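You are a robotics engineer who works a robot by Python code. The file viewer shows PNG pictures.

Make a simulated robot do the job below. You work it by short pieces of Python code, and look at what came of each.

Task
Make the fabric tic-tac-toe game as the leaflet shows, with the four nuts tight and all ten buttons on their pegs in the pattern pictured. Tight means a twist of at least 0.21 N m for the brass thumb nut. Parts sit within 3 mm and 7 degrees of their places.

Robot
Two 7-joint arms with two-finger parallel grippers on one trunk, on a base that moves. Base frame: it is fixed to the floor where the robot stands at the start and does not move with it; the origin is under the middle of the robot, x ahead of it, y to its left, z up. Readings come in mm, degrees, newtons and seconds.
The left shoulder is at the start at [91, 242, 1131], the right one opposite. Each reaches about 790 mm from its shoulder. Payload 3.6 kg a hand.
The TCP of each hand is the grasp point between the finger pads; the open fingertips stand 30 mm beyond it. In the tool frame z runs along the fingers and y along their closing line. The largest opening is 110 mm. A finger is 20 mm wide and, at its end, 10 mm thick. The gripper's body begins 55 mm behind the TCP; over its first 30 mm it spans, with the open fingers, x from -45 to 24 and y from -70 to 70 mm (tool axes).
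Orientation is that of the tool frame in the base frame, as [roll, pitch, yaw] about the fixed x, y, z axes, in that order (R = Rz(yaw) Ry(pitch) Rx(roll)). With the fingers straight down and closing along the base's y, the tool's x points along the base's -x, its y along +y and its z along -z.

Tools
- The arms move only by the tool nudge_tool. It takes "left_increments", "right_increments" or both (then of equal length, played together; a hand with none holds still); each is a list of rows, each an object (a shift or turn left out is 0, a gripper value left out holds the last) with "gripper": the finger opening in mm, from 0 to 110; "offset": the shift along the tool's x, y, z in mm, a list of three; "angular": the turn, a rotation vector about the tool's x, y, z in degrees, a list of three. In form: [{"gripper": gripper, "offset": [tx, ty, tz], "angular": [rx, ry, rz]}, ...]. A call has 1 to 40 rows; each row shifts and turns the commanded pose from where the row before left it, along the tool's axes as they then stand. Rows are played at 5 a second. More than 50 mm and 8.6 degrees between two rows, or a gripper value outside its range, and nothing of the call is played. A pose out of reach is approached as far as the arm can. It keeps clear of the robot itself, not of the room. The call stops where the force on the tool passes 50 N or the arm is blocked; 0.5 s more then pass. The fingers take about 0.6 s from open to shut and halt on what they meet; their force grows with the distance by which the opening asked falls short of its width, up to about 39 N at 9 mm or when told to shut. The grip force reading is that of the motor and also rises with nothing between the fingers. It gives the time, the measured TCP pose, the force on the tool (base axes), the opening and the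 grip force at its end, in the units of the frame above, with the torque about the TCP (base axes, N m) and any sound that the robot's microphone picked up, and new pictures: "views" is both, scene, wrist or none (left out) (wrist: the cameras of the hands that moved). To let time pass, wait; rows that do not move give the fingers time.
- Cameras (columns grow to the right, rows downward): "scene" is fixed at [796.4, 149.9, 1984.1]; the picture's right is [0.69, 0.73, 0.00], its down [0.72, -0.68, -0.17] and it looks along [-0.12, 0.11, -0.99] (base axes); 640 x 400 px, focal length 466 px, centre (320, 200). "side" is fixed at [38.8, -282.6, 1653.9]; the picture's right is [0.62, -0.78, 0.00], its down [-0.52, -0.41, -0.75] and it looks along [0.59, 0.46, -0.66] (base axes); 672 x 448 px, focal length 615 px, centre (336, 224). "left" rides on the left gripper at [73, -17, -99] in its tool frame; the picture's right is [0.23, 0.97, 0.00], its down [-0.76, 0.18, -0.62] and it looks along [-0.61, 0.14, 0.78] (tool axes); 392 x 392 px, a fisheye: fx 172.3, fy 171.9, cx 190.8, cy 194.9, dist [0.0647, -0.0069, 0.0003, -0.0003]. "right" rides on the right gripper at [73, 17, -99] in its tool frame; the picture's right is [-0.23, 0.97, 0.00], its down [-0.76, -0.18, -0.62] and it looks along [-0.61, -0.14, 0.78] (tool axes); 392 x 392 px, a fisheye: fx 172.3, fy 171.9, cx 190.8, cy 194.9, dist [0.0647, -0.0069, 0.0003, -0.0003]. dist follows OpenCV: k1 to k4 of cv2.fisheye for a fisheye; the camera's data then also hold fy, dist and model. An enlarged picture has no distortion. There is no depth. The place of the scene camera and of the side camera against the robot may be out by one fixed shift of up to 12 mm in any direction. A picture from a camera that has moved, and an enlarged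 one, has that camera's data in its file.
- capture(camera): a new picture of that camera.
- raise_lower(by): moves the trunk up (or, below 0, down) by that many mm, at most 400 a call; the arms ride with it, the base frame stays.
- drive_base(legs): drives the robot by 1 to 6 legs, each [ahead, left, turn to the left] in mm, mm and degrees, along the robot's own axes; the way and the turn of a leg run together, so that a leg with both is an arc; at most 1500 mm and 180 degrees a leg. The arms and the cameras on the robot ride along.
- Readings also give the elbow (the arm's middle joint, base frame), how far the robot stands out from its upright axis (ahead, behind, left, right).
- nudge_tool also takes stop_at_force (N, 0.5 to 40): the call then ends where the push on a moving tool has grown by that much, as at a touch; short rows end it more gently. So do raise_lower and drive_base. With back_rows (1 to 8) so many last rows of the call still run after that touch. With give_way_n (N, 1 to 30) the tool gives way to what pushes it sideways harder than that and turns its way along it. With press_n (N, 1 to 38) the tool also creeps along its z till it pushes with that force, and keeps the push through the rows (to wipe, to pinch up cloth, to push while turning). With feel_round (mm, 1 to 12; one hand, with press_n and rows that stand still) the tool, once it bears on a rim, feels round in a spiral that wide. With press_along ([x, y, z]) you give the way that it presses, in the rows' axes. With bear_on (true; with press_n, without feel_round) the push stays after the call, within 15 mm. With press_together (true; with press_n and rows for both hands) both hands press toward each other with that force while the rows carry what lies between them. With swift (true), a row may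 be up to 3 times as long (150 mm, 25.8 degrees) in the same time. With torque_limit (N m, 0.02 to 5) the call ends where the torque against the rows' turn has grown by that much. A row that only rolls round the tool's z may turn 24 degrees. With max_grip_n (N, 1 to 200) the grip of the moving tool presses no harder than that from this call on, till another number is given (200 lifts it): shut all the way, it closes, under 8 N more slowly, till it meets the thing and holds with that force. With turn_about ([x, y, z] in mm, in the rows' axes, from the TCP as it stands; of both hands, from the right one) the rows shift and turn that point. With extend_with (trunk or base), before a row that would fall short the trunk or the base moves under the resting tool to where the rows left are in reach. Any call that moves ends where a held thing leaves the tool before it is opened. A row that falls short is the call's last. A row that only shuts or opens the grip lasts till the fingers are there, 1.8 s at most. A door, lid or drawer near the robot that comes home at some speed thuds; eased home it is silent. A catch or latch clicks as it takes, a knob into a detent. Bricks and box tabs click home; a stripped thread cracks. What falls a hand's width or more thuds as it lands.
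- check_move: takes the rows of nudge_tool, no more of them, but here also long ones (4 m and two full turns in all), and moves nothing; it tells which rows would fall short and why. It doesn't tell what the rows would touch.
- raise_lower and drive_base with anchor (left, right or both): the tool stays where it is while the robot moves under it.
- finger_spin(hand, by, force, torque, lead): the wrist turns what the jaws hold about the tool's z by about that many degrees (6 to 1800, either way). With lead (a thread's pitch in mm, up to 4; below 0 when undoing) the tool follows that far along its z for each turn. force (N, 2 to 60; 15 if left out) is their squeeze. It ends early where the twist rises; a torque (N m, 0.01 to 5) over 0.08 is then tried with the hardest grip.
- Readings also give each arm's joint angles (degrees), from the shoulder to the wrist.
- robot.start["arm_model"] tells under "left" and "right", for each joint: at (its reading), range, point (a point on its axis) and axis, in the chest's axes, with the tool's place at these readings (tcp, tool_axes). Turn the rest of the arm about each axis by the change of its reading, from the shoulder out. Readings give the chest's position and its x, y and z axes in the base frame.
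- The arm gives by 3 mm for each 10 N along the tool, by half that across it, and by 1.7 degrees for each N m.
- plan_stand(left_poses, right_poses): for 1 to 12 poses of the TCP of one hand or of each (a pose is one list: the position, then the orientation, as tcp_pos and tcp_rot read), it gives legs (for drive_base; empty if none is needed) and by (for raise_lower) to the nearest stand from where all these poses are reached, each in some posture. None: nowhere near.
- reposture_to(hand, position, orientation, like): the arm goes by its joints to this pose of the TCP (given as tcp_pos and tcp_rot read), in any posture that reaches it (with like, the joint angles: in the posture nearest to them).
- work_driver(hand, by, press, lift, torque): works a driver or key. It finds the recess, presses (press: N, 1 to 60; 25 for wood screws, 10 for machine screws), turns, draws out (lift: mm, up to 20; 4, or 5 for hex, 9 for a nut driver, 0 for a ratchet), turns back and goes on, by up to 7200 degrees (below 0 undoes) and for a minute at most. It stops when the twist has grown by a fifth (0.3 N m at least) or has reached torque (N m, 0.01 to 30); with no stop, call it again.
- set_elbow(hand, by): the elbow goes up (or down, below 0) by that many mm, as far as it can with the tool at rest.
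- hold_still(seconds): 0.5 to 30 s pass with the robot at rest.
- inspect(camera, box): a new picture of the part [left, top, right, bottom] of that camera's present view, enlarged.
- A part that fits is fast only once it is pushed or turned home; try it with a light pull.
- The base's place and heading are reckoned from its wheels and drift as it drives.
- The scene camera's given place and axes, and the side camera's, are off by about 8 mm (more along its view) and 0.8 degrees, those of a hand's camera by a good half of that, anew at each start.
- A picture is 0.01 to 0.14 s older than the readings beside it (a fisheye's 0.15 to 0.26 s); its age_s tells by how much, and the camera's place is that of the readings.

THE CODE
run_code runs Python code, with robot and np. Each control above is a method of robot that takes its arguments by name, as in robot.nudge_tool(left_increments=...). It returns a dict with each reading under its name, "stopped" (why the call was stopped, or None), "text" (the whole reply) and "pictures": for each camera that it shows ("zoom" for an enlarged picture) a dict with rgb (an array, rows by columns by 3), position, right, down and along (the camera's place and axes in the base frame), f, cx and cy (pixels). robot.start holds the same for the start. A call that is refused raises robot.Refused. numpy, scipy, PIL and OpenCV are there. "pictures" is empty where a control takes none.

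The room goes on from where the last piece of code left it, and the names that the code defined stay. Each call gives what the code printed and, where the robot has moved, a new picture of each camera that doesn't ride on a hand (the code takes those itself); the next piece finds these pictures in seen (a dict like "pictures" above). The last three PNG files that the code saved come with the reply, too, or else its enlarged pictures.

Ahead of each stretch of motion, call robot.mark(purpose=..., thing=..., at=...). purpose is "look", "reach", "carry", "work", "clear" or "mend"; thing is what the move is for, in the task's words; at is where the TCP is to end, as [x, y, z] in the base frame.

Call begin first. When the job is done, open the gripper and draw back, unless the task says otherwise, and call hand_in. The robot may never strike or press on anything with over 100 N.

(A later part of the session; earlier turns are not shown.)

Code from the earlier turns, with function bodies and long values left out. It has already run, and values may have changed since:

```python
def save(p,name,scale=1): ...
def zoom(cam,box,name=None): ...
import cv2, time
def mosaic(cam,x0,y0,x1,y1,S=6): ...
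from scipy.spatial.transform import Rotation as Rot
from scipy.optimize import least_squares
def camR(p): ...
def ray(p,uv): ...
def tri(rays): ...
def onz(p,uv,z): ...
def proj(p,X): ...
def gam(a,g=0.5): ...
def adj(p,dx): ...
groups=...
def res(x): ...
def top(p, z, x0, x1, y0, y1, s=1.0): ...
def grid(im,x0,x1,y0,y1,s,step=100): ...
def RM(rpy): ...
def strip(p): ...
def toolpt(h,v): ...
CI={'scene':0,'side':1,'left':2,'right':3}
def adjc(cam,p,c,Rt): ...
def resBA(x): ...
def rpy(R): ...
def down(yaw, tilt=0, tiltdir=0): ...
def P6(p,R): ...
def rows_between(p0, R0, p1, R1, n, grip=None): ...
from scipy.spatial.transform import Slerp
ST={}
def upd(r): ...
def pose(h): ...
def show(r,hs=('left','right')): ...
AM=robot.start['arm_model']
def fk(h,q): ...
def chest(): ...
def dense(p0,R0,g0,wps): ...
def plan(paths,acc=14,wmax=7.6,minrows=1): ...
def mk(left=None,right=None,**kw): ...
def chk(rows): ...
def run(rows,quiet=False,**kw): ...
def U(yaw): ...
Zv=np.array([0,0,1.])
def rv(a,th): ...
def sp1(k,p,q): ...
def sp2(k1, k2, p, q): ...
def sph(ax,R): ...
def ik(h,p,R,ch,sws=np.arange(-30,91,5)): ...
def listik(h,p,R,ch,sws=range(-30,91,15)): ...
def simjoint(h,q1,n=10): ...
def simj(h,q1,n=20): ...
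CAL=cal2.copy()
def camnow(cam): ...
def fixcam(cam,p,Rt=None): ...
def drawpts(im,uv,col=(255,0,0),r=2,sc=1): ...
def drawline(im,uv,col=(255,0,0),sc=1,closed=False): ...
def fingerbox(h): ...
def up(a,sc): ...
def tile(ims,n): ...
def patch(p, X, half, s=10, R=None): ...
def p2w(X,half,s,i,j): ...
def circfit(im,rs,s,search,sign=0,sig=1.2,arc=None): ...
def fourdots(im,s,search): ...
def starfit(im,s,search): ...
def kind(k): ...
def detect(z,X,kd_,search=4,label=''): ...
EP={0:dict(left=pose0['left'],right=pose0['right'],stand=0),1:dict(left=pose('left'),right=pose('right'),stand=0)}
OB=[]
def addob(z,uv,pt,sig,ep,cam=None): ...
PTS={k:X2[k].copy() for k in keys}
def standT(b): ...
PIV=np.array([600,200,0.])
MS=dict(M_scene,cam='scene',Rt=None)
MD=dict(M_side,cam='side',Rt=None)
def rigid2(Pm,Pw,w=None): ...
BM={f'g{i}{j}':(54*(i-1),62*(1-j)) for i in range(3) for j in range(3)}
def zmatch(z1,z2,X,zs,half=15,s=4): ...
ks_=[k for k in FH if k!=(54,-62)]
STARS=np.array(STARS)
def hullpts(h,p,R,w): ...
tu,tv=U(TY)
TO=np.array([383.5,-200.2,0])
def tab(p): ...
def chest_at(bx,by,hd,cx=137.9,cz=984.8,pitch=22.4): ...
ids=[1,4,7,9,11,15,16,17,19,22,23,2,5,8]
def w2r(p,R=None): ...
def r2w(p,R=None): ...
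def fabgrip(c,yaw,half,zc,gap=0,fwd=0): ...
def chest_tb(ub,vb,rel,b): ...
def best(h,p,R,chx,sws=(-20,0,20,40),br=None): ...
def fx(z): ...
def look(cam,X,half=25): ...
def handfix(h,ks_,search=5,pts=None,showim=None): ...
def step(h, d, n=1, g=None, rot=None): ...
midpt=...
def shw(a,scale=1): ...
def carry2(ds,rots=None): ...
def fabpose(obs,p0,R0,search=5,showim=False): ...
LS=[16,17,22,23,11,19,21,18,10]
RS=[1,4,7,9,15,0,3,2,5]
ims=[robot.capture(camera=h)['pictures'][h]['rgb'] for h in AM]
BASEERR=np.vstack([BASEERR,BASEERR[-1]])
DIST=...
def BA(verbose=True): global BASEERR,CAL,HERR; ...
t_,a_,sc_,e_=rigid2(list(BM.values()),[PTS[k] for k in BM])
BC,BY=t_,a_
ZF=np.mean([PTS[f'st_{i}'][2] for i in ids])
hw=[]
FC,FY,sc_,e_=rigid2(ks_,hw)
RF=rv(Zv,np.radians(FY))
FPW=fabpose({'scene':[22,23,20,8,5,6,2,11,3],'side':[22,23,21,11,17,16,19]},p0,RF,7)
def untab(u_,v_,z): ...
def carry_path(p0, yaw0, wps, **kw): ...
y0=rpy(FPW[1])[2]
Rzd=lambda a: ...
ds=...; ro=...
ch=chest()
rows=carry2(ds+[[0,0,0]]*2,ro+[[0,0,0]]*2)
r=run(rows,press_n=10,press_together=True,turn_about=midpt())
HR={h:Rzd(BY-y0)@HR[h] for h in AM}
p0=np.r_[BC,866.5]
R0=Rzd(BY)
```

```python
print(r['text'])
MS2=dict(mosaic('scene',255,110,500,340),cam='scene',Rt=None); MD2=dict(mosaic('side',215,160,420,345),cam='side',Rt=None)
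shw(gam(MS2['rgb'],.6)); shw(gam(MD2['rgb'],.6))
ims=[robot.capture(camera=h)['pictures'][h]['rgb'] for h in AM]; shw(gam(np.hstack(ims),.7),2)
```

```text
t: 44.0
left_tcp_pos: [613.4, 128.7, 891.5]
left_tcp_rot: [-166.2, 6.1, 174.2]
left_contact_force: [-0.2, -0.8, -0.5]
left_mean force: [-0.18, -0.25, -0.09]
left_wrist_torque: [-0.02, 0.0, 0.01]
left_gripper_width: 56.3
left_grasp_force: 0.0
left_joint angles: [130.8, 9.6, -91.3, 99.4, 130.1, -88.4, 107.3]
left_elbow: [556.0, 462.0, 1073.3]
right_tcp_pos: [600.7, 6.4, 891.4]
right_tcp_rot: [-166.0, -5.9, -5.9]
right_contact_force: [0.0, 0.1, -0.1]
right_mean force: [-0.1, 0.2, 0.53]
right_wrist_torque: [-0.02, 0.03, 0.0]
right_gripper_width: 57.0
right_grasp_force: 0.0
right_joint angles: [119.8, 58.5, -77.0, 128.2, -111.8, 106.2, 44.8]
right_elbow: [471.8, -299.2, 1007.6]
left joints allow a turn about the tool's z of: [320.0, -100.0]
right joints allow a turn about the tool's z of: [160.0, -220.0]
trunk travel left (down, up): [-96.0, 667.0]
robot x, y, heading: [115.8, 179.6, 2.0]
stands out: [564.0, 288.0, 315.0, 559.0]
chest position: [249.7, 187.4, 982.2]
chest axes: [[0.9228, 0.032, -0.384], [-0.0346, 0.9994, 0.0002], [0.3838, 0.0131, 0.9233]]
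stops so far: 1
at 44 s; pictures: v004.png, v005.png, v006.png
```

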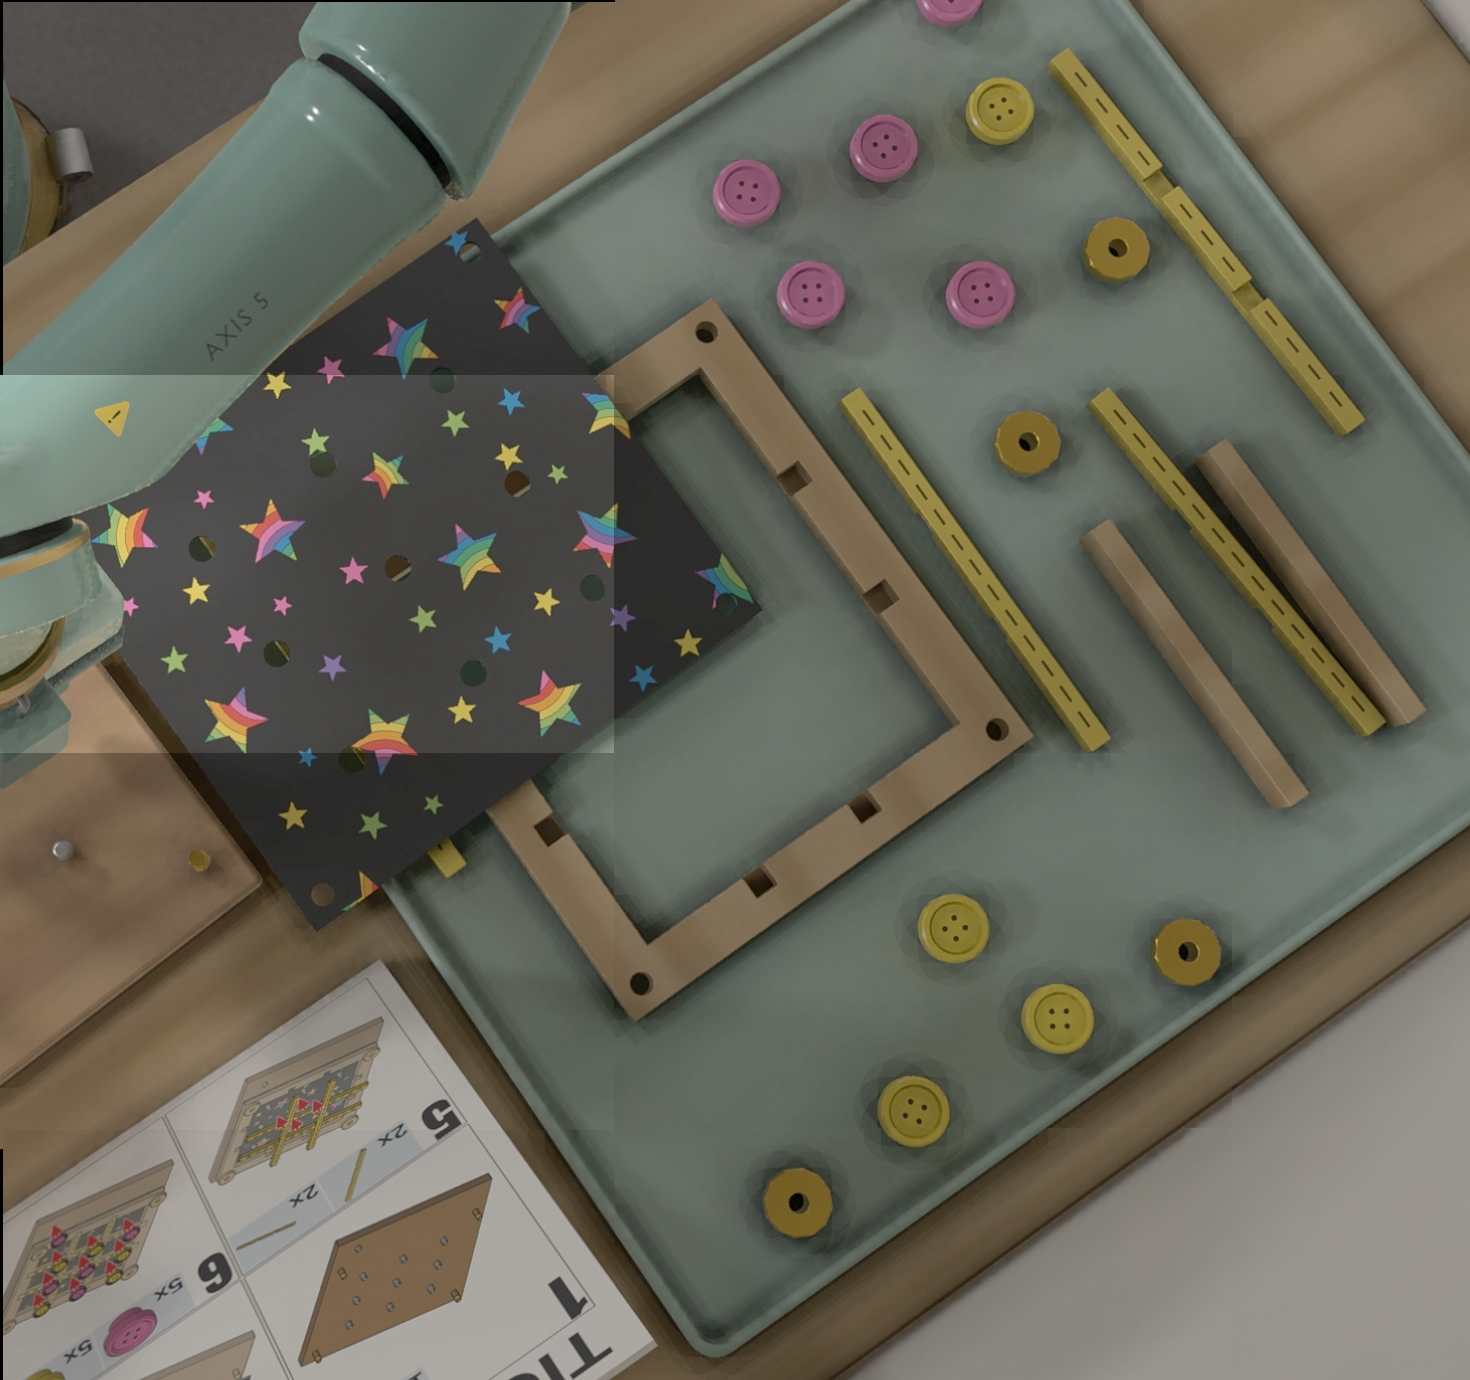

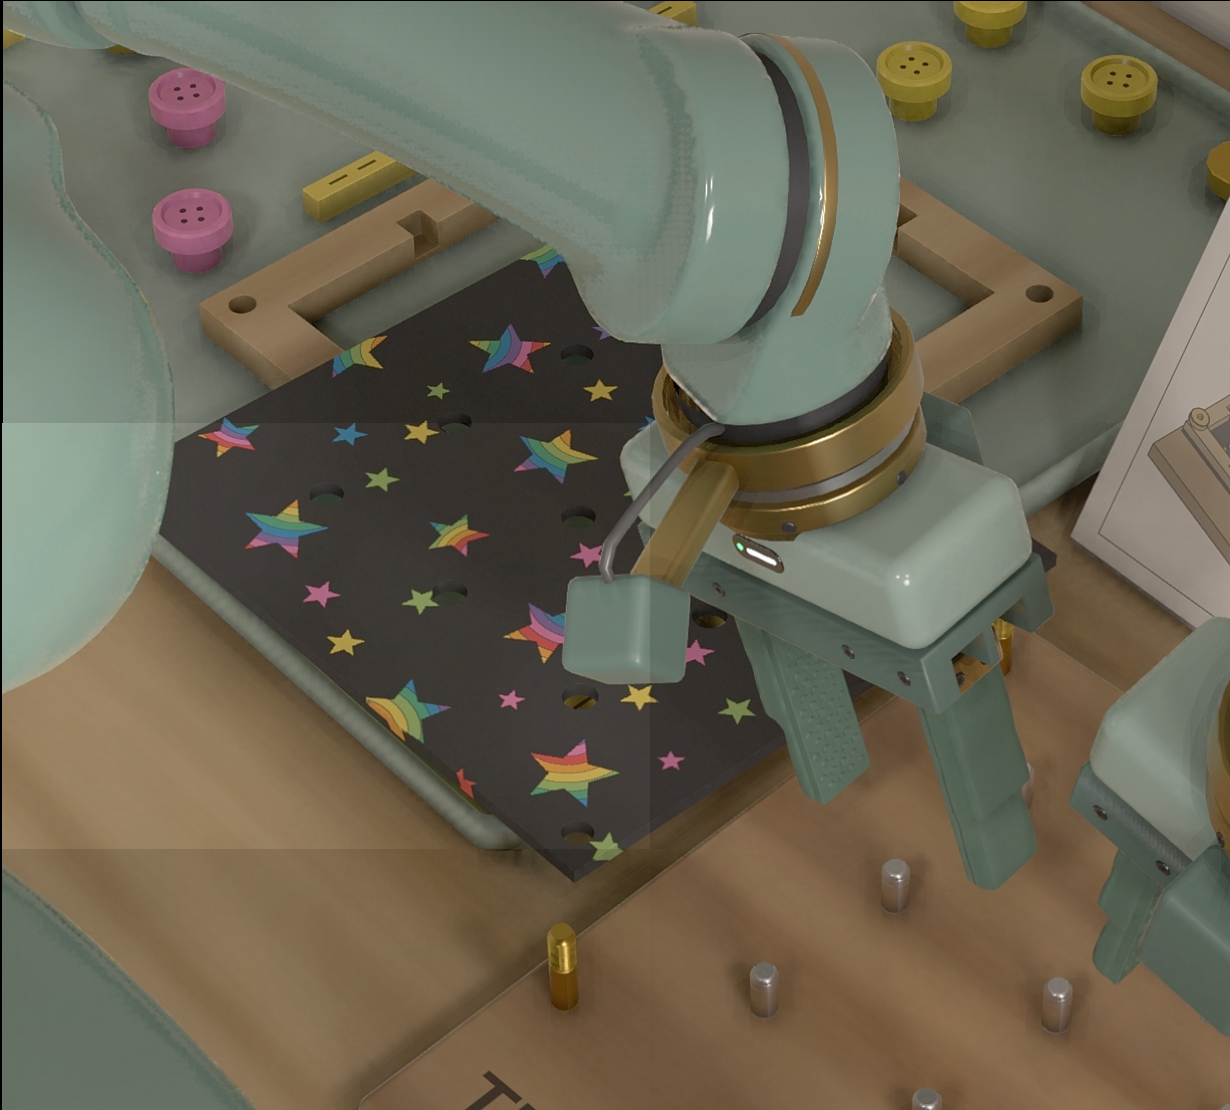

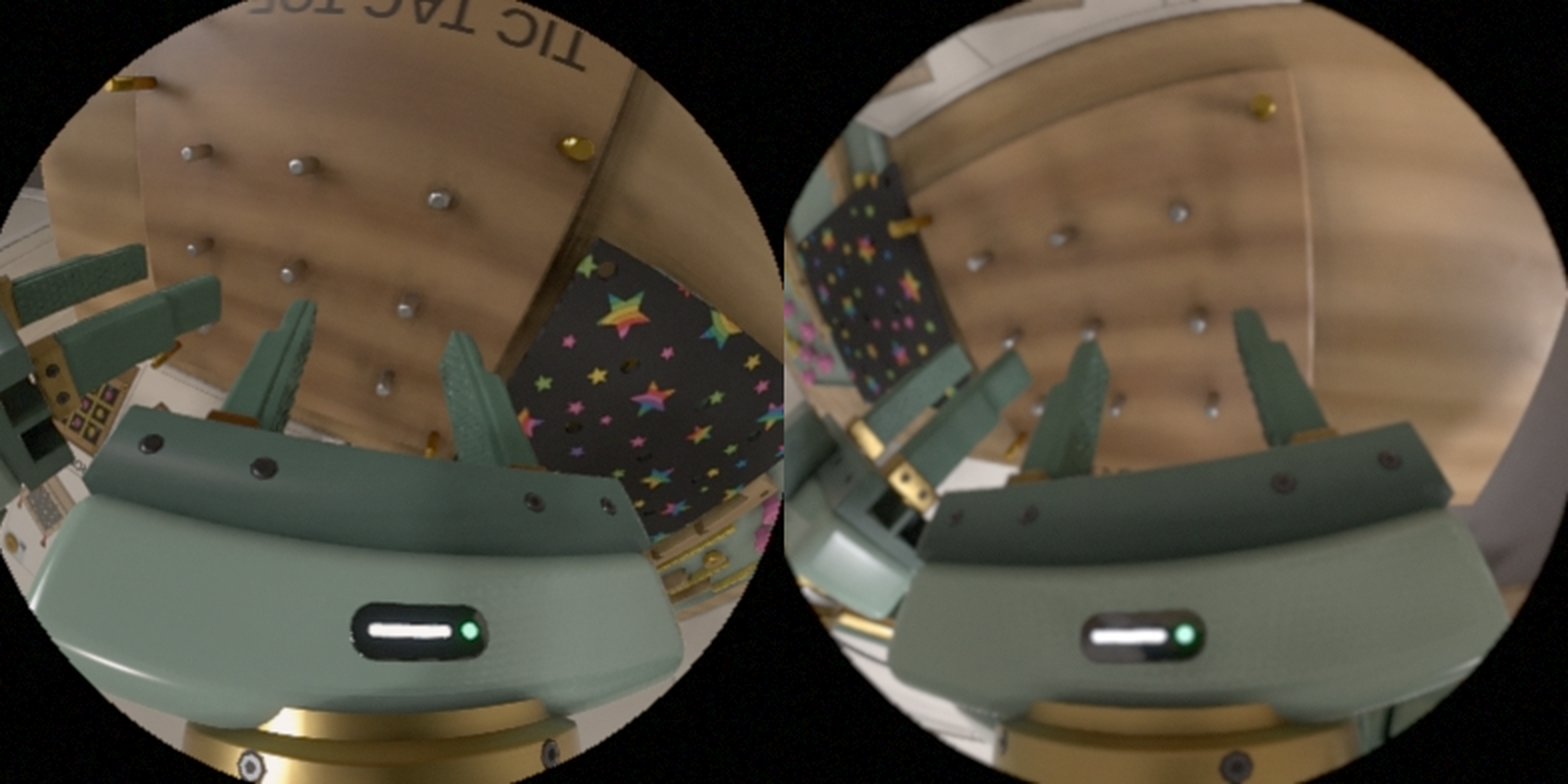

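```python
c0=onz(fx(MS2),(398,568),826); print(c0)
c1=onz(fx(MS2),(470,251),826); c2=onz(fx(MS2),(322,894),826); yaw=np.degrees(np.arctan2(*(c2-c1)[1::-1]))-np.degrees(np.arctan2(-208,184)); print(yaw)
FPW=fabpose({'scene':[22,23,20,8,5,6,2,11,3,0,1,4,7,16,17,18],'side':[22,23,21,17,16,19,6,15,10]},c0,Rzd(yaw),7,True)
p,R=FPW
for a,b in [(-103,115),(-103,-115),(103,115),(103,-115),(0,115),(0,-115)]: print(a,b,p+R@[a,b,0],tab(p+R@[a,b,0]))
for k in ['fh_nl','fh_fl','fh_fr','P3','P4','N2']:
    print(k,detect(MS2,PTS[k],kind(k),4)['W']-PTS[k])
print('Y2 in fabric axes',R.T@(PTS['Y2']-p))
z=look('side',p+R@[-103,-30,-10],70); z2=look('left',p+R@[-90,-60,-10],70); shw(tile([up(gam(z['rgb'],.5),1.4),up(gam(z2['rgb'],.5),1.6)],2))
```

```text
[677.41 300.05 826.  ]
-8.05863346116655
['scene', 'side'] fabric [677.74 299.53 828.48] [ 0.03  2.57 -8.06] res [0.05 0.07 0.04 0.03 0.03 0.04 0.08 0.06 0.06 0.06 0.12 0.1  0.11 0.05 0.02 0.1  0.08 0.09 0.12 0.11 0.06 0.05 0.08 0.06 0.12]
-103 115 [591.98 427.81 833.15] [102.76 653.69 833.15]
-103 -115 [559.74 200.09 833.04] [108.27 423.75 833.04]
103 115 [795.74 398.97 823.91] [308.5  658.62 823.91]
103 -115 [763.5  171.24 823.8 ] [314.   428.68 823.8 ]
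0 115 [693.86 413.39 828.53] [205.63 656.15 828.53]
0 -115 [661.62 185.66 828.42] [211.14 426.22 828.42]
fh_nl [ 0.12 -0.09  0.  ]
fh_fl [-0.12  0.    0.  ]
fh_fr [-0.09  0.28  0.  ]
P3 [-0.04 -0.01  0.  ]
P4 [-0.01 -0.02  0.  ]
N2 [-0.06  0.    0.  ]
Y2 in fabric axes [-69.71  17.44  -6.87]
at 44 s; pictures: v007.png, v008.png
```

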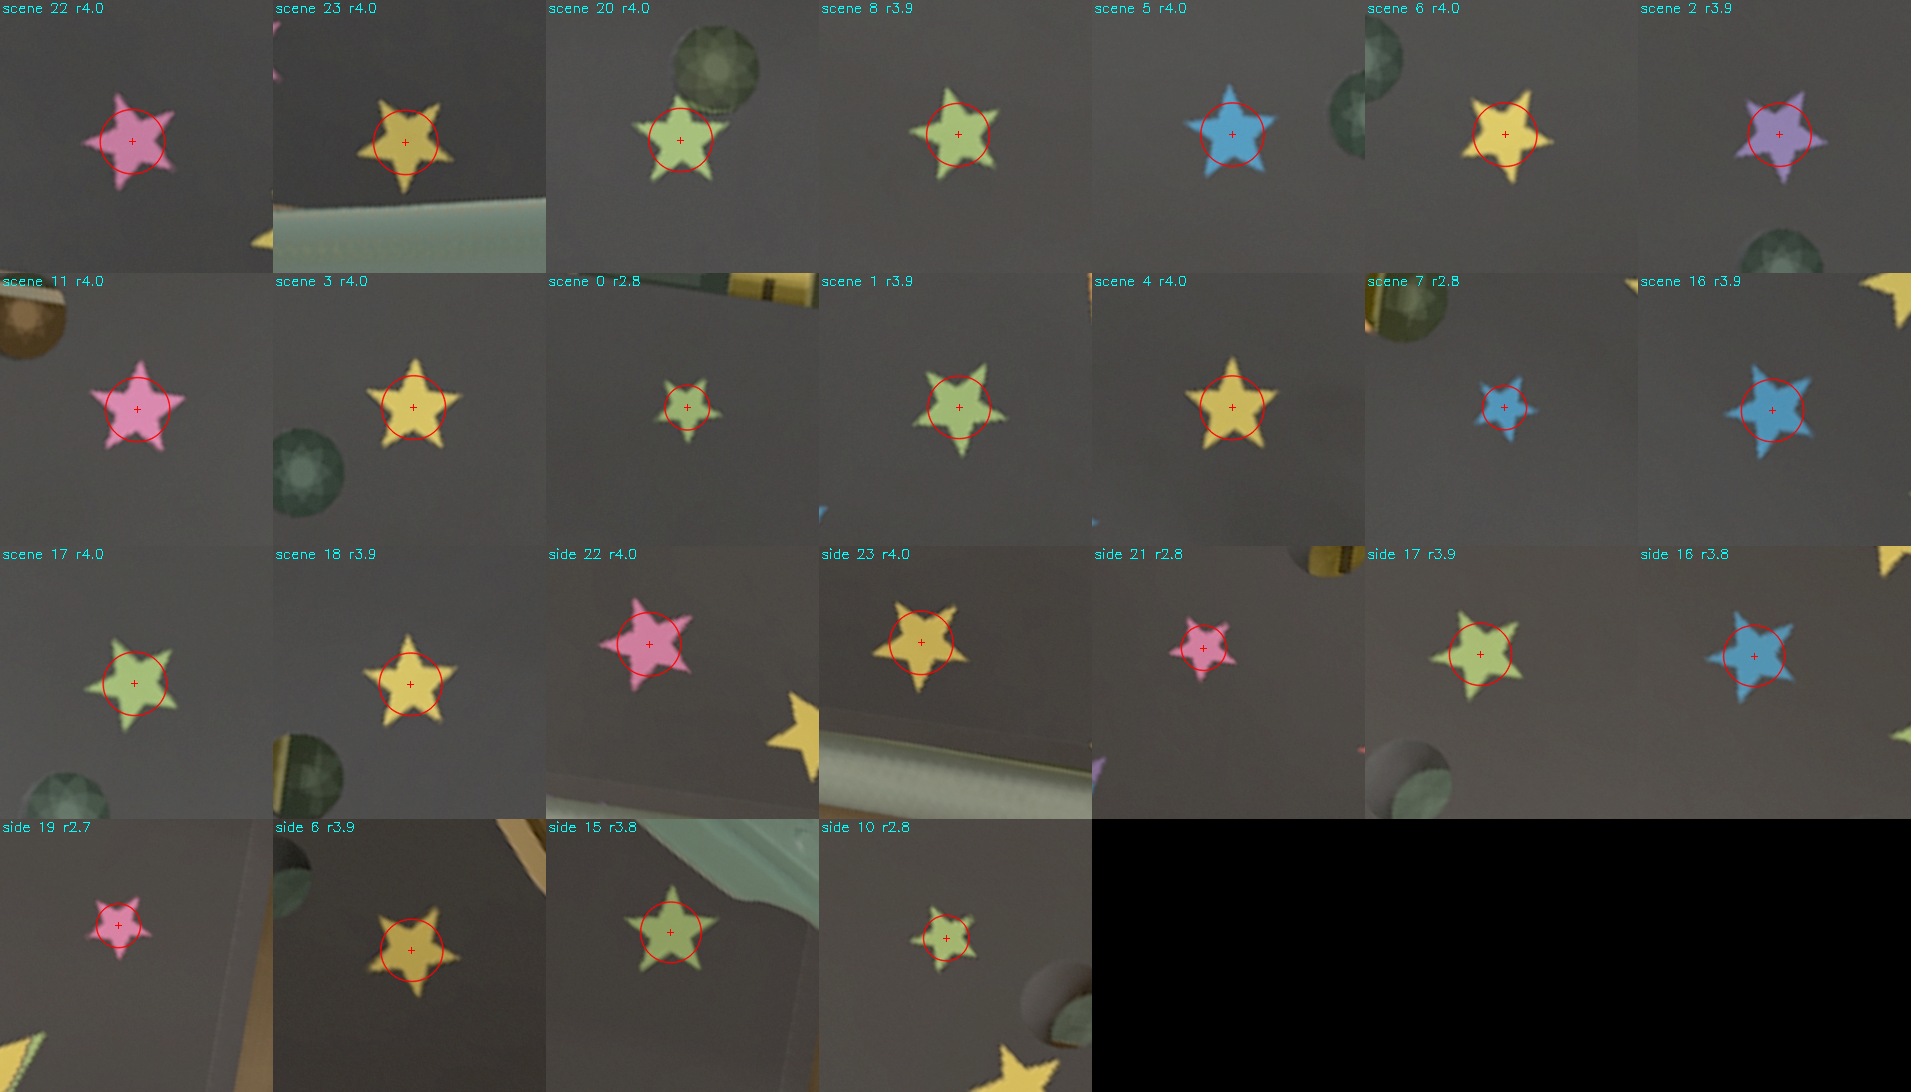

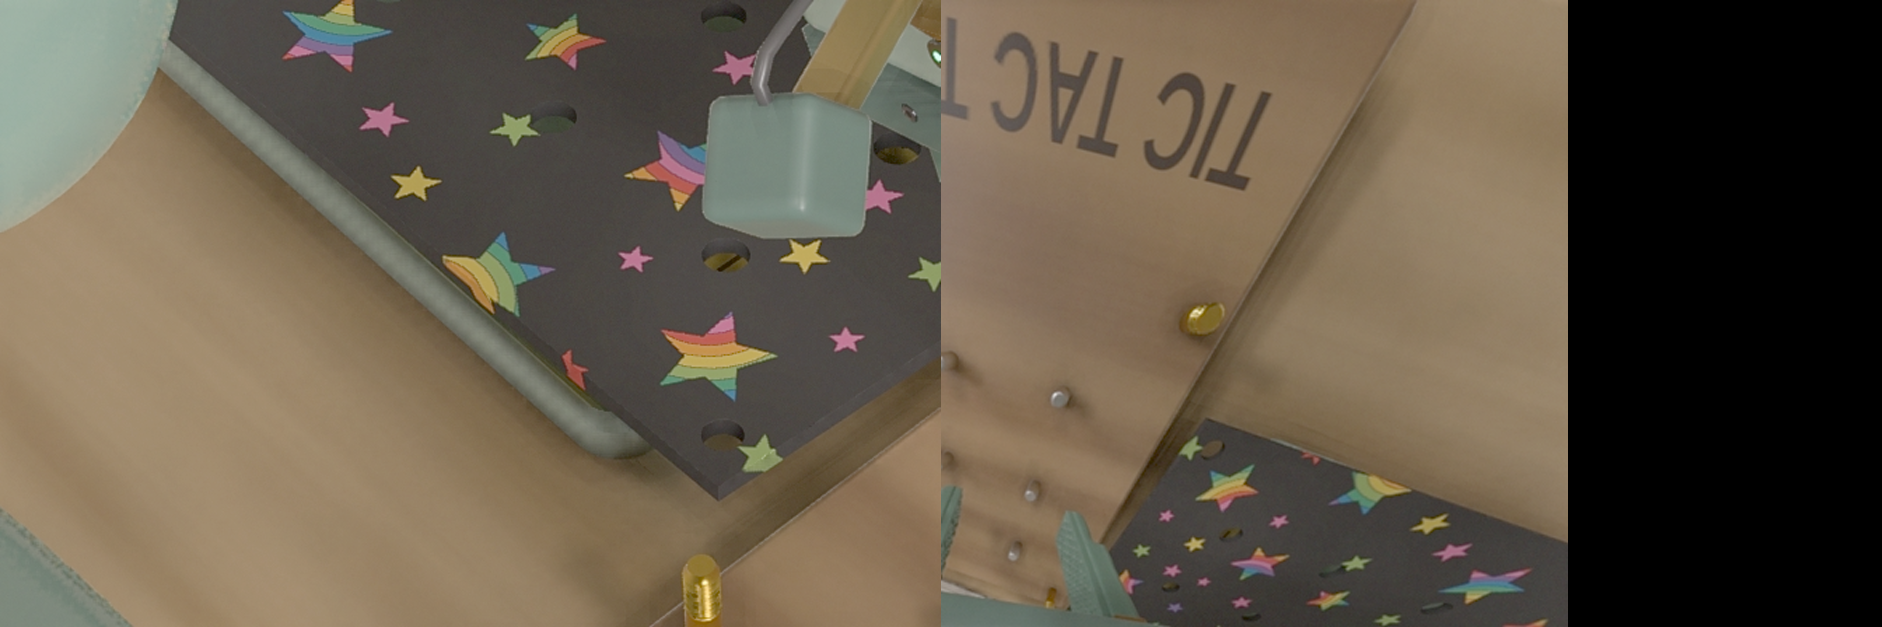

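```python
EP[4]=dict(left=pose('left'),right=pose('right'),stand=2); D4={}
def detect2(z,X,rs,search,sign=0,label=''):
    q=fx(z); s=10; half=8+search; im=patch(q,X,half,s); sc_,i,j,r=circfit(im,rs,s,search,sign)
    W=p2w(X,half,s,i,j); v=gam(im,.6).copy(); cv2.circle(v,(int(j*16),int(i*16)),int(r*s*16),(255,0,0),1,cv2.LINE_AA,4)
    cv2.putText(v,f"{z['cam']} {label} r{r:.1f}",(2,12),0,.45,(0,255,255),1)
    return dict(W=W,uv=proj(q,W)[0],score=sc_,r=r,im=v,z=z)
for cam,l in {'left':['s_nl','s_nr','g00','g01','g02','g10','g11','g20'],'right':['s_fr','s_fl','g22','g21','g20','g12','g02','g01'],'scene':['s_fr','s_fl','s_nr','g21','g20'],'side':['s_nl','s_nr','g00','g01','g02']}.items():
    for k in l:
        d=D4[cam,k]=detect2(look(cam,PTS[k],16),PTS[k],[2.4,2.7,3,3.3] if k[0]=='s' else [2.5],4,0,k); print(cam,k,d['W']-PTS[k],round(d['r'],1))
shw(tile([d['im'] for d in D4.values()],7))
RB=Rzd(BY); Xb=np.r_[BC,824]+RB@[70,118,0]
im=gam(patch(fx(look('scene',Xb,70)),Xb,60,7,RB),.55); shw(im)
```

```text
left s_nl [-2.15 -0.72  0.  ] 3.4
left s_nr [-0.93 -0.45  0.  ] 3.0
left g00 [-1.1  -0.65  0.  ] 2.5
left g01 [-0.92 -0.42  0.  ] 2.5
left g02 [-0.65  0.15  0.  ] 2.5
left g10 [-1.45 -0.45  0.  ] 2.5
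left g11 [-1.38  0.15  0.  ] 2.5
left g20 [ 0.05 -0.15  0.  ] 2.5
right s_fr [0.   1.92 0.  ] 3.2
right s_fl [-0.4   1.75  0.  ] 3.0
right g22 [0.38 2.18 0.  ] 2.5
right g21 [-0.02  1.38  0.  ] 2.5
right g20 [0.55 2.58 0.  ] 2.5
right g12 [1.45 1.93 0.  ] 2.5
right g02 [2.62 1.6  0.  ] 2.5
right g01 [2.   0.42 0.  ] 2.5
scene s_fr [-0.3  -0.12  0.  ] 3.3
scene s_fl [-0.55 -0.25  0.  ] 3.2
scene s_nr [-0.35 -0.25  0.  ] 3.0
scene g21 [-0.45  0.62  0.  ] 2.5
scene g20 [-0.12 -0.6   0.  ] 2.5
side s_nl [-0.95 -0.25  0.  ] 3.0
side s_nr [-0.57 -0.78  0.  ] 2.9
side g00 [-0.77 -1.3   0.  ] 2.5
side g01 [-0.83 -1.17  0.  ] 2.5
side g02 [-0.7 -0.9  0. ] 2.5
at 44 s; pictures: v009.png, v010.png
```

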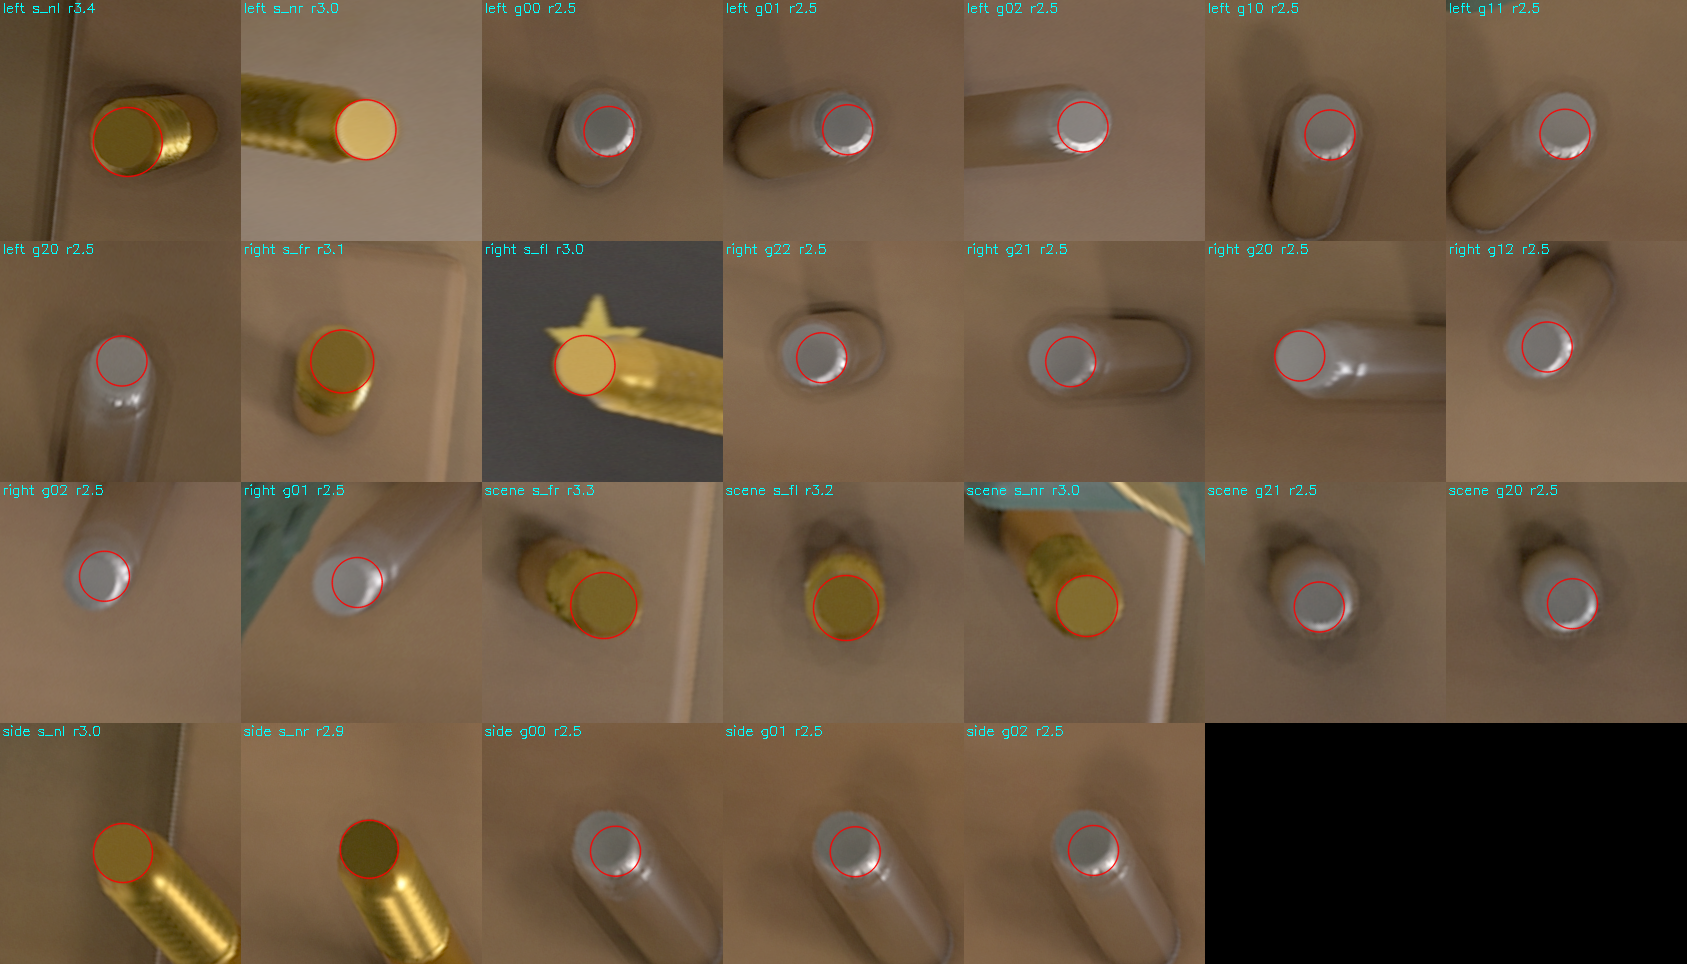

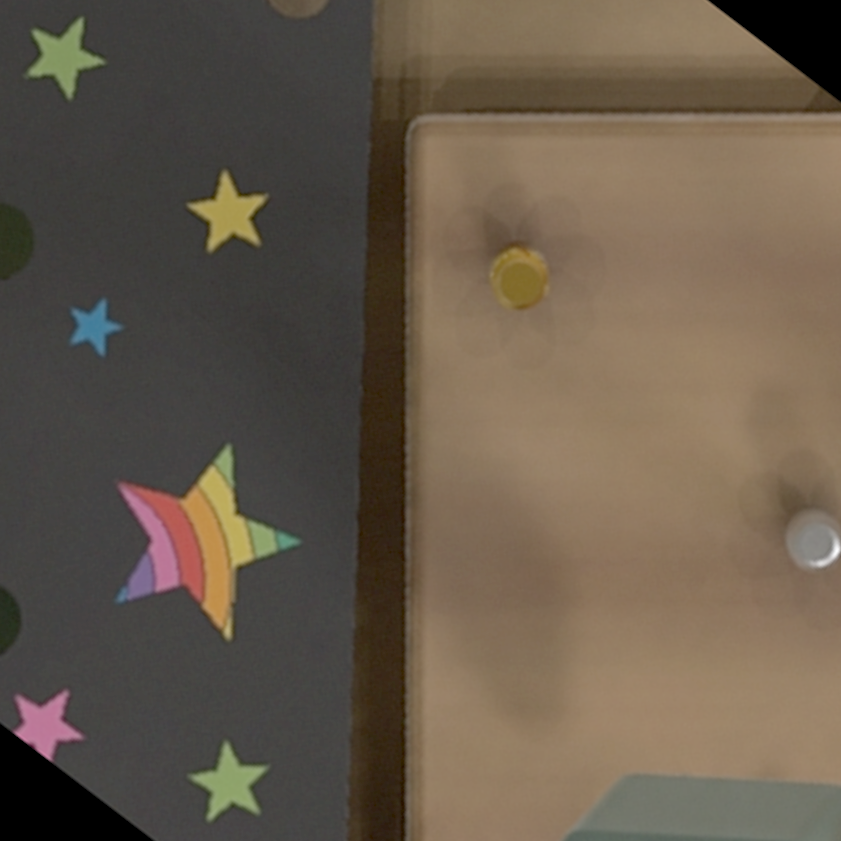

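```python
OB[:]=[o for o in OB if not(isinstance(o['pt'],str) and o['pt'].startswith('s_'))]
for o in OB:
    if isinstance(o['pt'],str) and o['pt'][0]=='g': o['sig']=max(o['sig'],.8)
ims=[]
for k in ['s_nl','s_nr','s_fl','s_fr']:
    for M in(MS,MD):
        d=detect2(M,PTS[k],[3.0],2.5,0,k); addob(M,d['uv'],k,.2,0); ims.append(d['im'])
for (cam,k),d in D4.items():
    if k[0]=='s':
        d=detect2(d['z'],d['W'],[3.0],1.5,0,k); addob(d['z'],d['uv'],k,.2,4); ims.append(d['im'])
    elif cam in AM: addob(d['z'],d['uv'],k,.6,4)
p,R=FPW
for cam,l in {'scene':[18,21,11,4,1,7,9,23,22],'side':[21,23,22,15],'left':[18,21,11,23,22,19],'right':[4,1,7,9]}.items():
    for i in l:
        k=f'sb_{i}'; X=p+R@np.r_[STARS[i],0]; PTS.setdefault(k,X); d=detect(look(cam,X,20),X,'star',4,k)
        if 2.4<d['r']<4.6 and not(cam=='left' and i==19) and not(cam=='side' and i==15): addob(d['z'],d['uv'],k,.15,4); ims.append(cv2.resize(d['im'],(211,211)))
shw(tile(ims,9))
DIST+= [('s_nl','s_nr',208),('s_fl','s_fr',208),('s_nl','s_fl',184),('s_nr','s_fr',184)]
DIST[:]=[d for d in DIST if d[0][0]!='g']
BA(); BA(False)
SK=['s_nl','s_nr','s_fl','s_fr']
BC,BY,sc_,e_=rigid2([BM[k] for k in SK],[PTS[k] for k in SK]); ZS=np.mean([PTS[k][2] for k in SK]); print('board',BC,BY,sc_,ZS,e_.T)
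print('board z',zmatch(MS,MD,(482,130),np.arange(815,830,.25)),'frame',PTS['fh_nl'])
FPW=fabpose({'scene':[22,23,20,8,5,6,2,11,3,0,1,4,7,16,17,18],'side':[22,23,21,17,16,19,6,10]},*FPW,3)
```

```text
rms 0.77
[[-3.72  5.17 -2.97  0.79 -0.74 -0.47]
 [ 0.91  1.87 -5.81  0.32  0.13  0.38]
 [-3.12 -0.32  0.85  0.1   0.27 -0.02]
 [ 2.27 -0.71  0.82 -0.35 -0.25 -0.17]]
base [[-0.68 -1.62 -0.01]
 [ 0.04 -0.36 -0.02]]
(1, 'left') [-0.06  0.41 -0.59  0.    0.02 -0.01]
(1, 'right') [-0.02 -0.12  0.01 -0.01 -0.02 -0.  ]
(2, 'left') [-1.44 -1.67  0.23 -0.01 -0.05 -0.02]
(2, 'right') [-0.75 -1.05  0.27 -0.15  0.3   0.  ]
(3, 'left') [-0.36 -0.17  0.12 -0.01  0.09  0.06]
(3, 'right') [ 0.2  -1.89 -0.28  0.04 -0.01 -0.02]
(4, 'left') [ 0.16 -0.25 -0.06 -0.03 -0.04 -0.07]
(4, 'right') [-0.1  -1.63 -0.23 -0.01 -0.02 -0.07]
  worst right 4 s_fr 1.23 mm
  worst right 1 ('tool', 'right', array([10. , 28.8, 30. ])) 1.42 mm
  worst scene 0 s_fl 0.65 mm
  worst left 1 ('tool', 'right', array([-10. ,  28.8,  30. ])) 1.89 mm
board [607.93  63.64] -6.162108048189128 0.9988326373898947 853.9918860227856 [[ 0.11  0.15 -0.11 -0.16]
 [-0.11  0.05 -0.08  0.14]]
board z (np.float64(824.0), np.float64(0.97)) frame [693.79 467.46 818.73]
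['scene', 'side'] fabric [677.78 299.57 828.49] [ 0.03  2.58 -8.05] res [0.02 0.04 0.02 0.03 0.03 0.02 0.07 0.03 0.04 0.03 0.09 0.06 0.07 0.06 0.04 0.07 0.02 0.05 0.08 0.06 0.02 0.01 0.05 0.07]
at 44 s; pictures: v011.png
```

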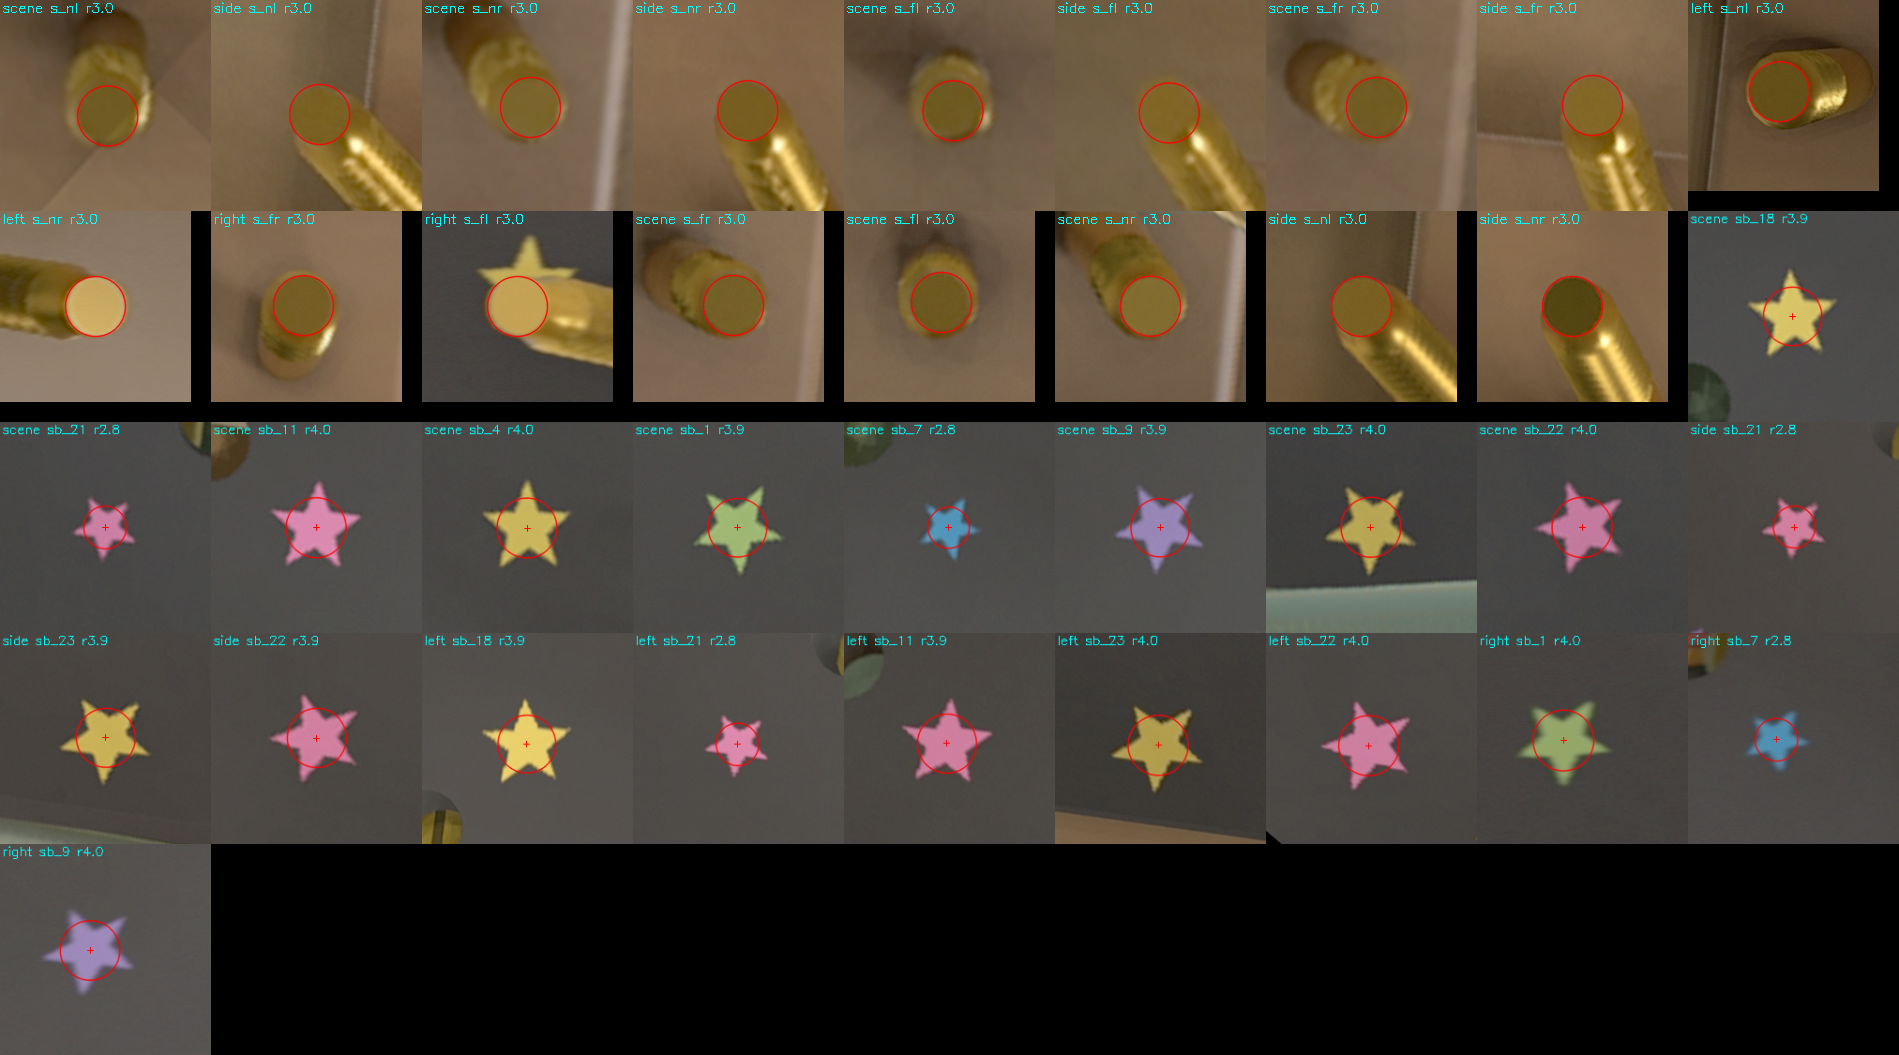

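```python
_lsq=least_squares
class _S: pass
def gn(f,x0,loss=None,f_scale=2,x_scale=None,max_nfev=None,outer=2):
    x=np.array(x0,float)
    for o in range(outer):
        r0=f(x); J=np.empty((len(r0),len(x)))
        for i in range(len(x)):
            xx=x.copy(); xx[i]+=1e-3; J[:,i]=(f(xx)-r0)/1e-3
        for it in range(6):
            r_=f(x); w=(1+(r_/f_scale)**2)**-.25 if (loss and (it or o)) else np.ones(len(r_))
            x=x-np.linalg.lstsq(J*w[:,None],r_*w,rcond=None)[0]
    s=_S(); s.x=x; s.fun=f(x); s.jac=J; return s
least_squares=gn
t=time.time(); BA(); print(time.time()-t)
BC,BY,sc_,e_=rigid2([BM[k] for k in SK],[PTS[k] for k in SK]); ZS=np.mean([PTS[k][2] for k in SK]); print('board',BC,BY,sc_,ZS,e_.T)
print('board z',zmatch(MS,MD,(482,130),np.arange(815,830,.25)),'frame',PTS['fh_nl'],'btn',PTS['P3'],'nut',PTS['N1'],'peg',PTS['g11'],PTS['gx'])
FPW=fabpose({'scene':[22,23,20,8,5,6,2,11,3,0,1,4,7,16,17,18],'side':[22,23,21,17,16,19,6,10]},*FPW,3)
shw(np.zeros((8,8,3),np.uint8))
```

```text
rms 0.39
[[-1.04  6.46 -0.02  0.71 -0.63 -0.46]
 [-1.16  1.28 -3.89  0.29  0.12  0.35]
 [-2.87 -0.21  0.46  0.1   0.27 -0.  ]
 [ 2.99 -1.18  0.67 -0.32 -0.24 -0.16]]
base [[-1.73 -2.94 -0.02]
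 [-0.54 -1.79 -0.13]]
(1, 'left') [ 0.17  0.77 -1.32  0.02  0.02 -0.04]
(1, 'right') [-0.51 -0.98  0.07 -0.03 -0.03 -0.01]
(2, 'left') [ 0.46  0.26  0.19  0.02  0.01 -0.04]
(2, 'right') [-0.47 -0.28  0.07  0.03  0.    0.05]
(3, 'left') [-0.24  1.56  0.36  0.02  0.   -0.  ]
(3, 'right') [-0.15 -0.47  0.22  0.   -0.01  0.01]
(4, 'left') [ 0.74  0.74 -0.22 -0.02 -0.   -0.  ]
(4, 'right') [-0.3  -2.17  0.72 -0.1   0.09 -0.05]
  worst right 1 ('tool', 'right', array([10. , 28.8, 30. ])) 0.78 mm
  worst side 1 ('tool', 'right', array([-10. , -28.8,  30. ])) 1.33 mm
  worst side 0 s_fl 0.29 mm
  worst right 4 g01 0.8 mm
1.915677547454834
board [607.7   63.18] -6.175237067593938 0.9998614261788427 853.9876229250267 [[ 0.01  0.04 -0.02 -0.03]
 [ 0.01 -0.01 -0.02  0.02]]
board z (np.float64(824.0), np.float64(0.97)) frame [694.05 467.86 818.58] btn [662.61 522.97 824.57] nut [790.14 623.4  818.9 ] peg [607.18  63.09 839.86] [467.12  -7.14 835.07]
['scene', 'side'] fabric [677.82 299.78 828.21] [ 0.19  2.58 -8.06] res [0.23 0.23 0.17 0.12 0.15 0.16 0.17 0.05 0.17 0.26 0.25 0.26 0.16 0.16 0.1  0.17 0.21 0.18 0.04 0.1  0.16 0.04 0.1  0.04]
at 44 s; pictures: v012.png
```

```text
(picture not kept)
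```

```python
WF=75.
def edgepose(FP,h,uu,gap,zt,phi,s=12):
    """pad point s mm from the tip lies gap mm outside the edge, at height zt over the fabric's top face"""
    p,R=FP; sg=1 if h=='left' else -1
    Rt=R@down(0 if h=='left' else 180,phi,-90*sg); e=p+R@np.array([uu,sg*(115+gap),zt])
    return e-Rt@np.array([0,WF/2,30-s]),Rt
FP0=(FPW[0],RM([0,2.58,-8.06]))
HV={'left':edgepose(FP0,'left',17,9,8,14,0),'right':edgepose(FP0,'right',12,2.5,6,5,0)}
tg={h:w2r(*HV[h]) for h in AM}
rows=mk(**{h:[dict(p=np.r_[(pose(h)[0]*.25+tg[h][0]*.75)[:2],893],g=WF,R=Slerp([0,1],Rot.from_matrix([pose(h)[1],tg[h][1]]))(.8).as_matrix(),r=40),dict(p=tg[h][0],R=tg[h][1],v=20)] for h in AM})
print({h:tg[h][0] for h in AM})
robot.mark(purpose='mend',thing='fabric',at=[float(a) for a in tg['left'][0]])
def fabpts(FP): return {f'st_{i}':FP[0]+FP[1]@np.r_[STARS[i],0] for i in range(24)}
if chk(rows):
    r=run(rows)
    P_=fabpts(FPW)
    HT={'left':handfix('left',[f'st_{i}' for i in (16,17,22,23,11,12,10)],pts=P_),'right':handfix('right',[f'st_{i}' for i in (1,4,7,9,0,3)],pts=P_)}
    for h in AM:
        p,R=HT[h]; print(h,'off target',p-HV[h][0],'tip edge in fabric axes',[FPW[1].T@(p+R@[x,ST[h+'_gripper_width']/2,30]-FPW[0]) for x in(-10,10)])
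    ims=[]
    for h in AM:
        p,R=HT[h]; z=look(h,p+R@[0,25,28],45); ims.append(up(gam(z['rgb'],.55),1.6))
    shw(tile(ims,2))
```

```text
{'left': array([710.09, 393.09, 873.58]), 'right': array([680.33, 217.89, 866.79])}
11 rows: every row is in reach
t 46.6 stopped: None
left [707.8, 392.2, 873.1] [-165.9, -2.5, 171.9] F [-0.2, 0.2, -0.9]  T [-0.01, 0.05, 0.0] w 74.9 g 0.0 
   q [123.6, 41.6, -91.4, 89.3, 145.5, -108.2, 73.4] elbow [498.5, 624.3, 1024.7]
right [680.5, 215.0, 866.6] [-175.0, 2.5, -7.8] F [0.1, -0.3, 0.4]  T [-0.01, 0.0, 0.03] w 75.6 g 0.0 
   q [121.0, 10.6, -86.6, 83.7, -115.2, 111.0, 47.8] elbow [589.4, -74.6, 1025.2]
  >> left joints allow a turn about the tool's z of: [280.0, -120.0] | right joints allow a turn about the tool's z of: [150.0, -220.0] | stops so far: 1
left true-read [-1.   -2.86  0.86  0.06  0.07  0.03] res [0.05 0.04 0.02 0.03 0.06 0.09 0.04]
right true-read [-2.06 -1.43  0.57  0.03  0.09  0.06] res [0.03 0.1  0.04 0.05 0.03 0.01]
left off target [-3.29 -3.75  0.38] tip edge in fabric axes [array([ 24.33, 119.75,   7.85]), array([  4.33, 119.8 ,   7.85])]
right off target [-1.9  -4.33  0.38] tip edge in fabric axes [array([   0.81, -122.36,    6.7 ]), array([  20.81, -122.3 ,    6.69])]
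at 47 s; pictures: scene, side, v013.png
```

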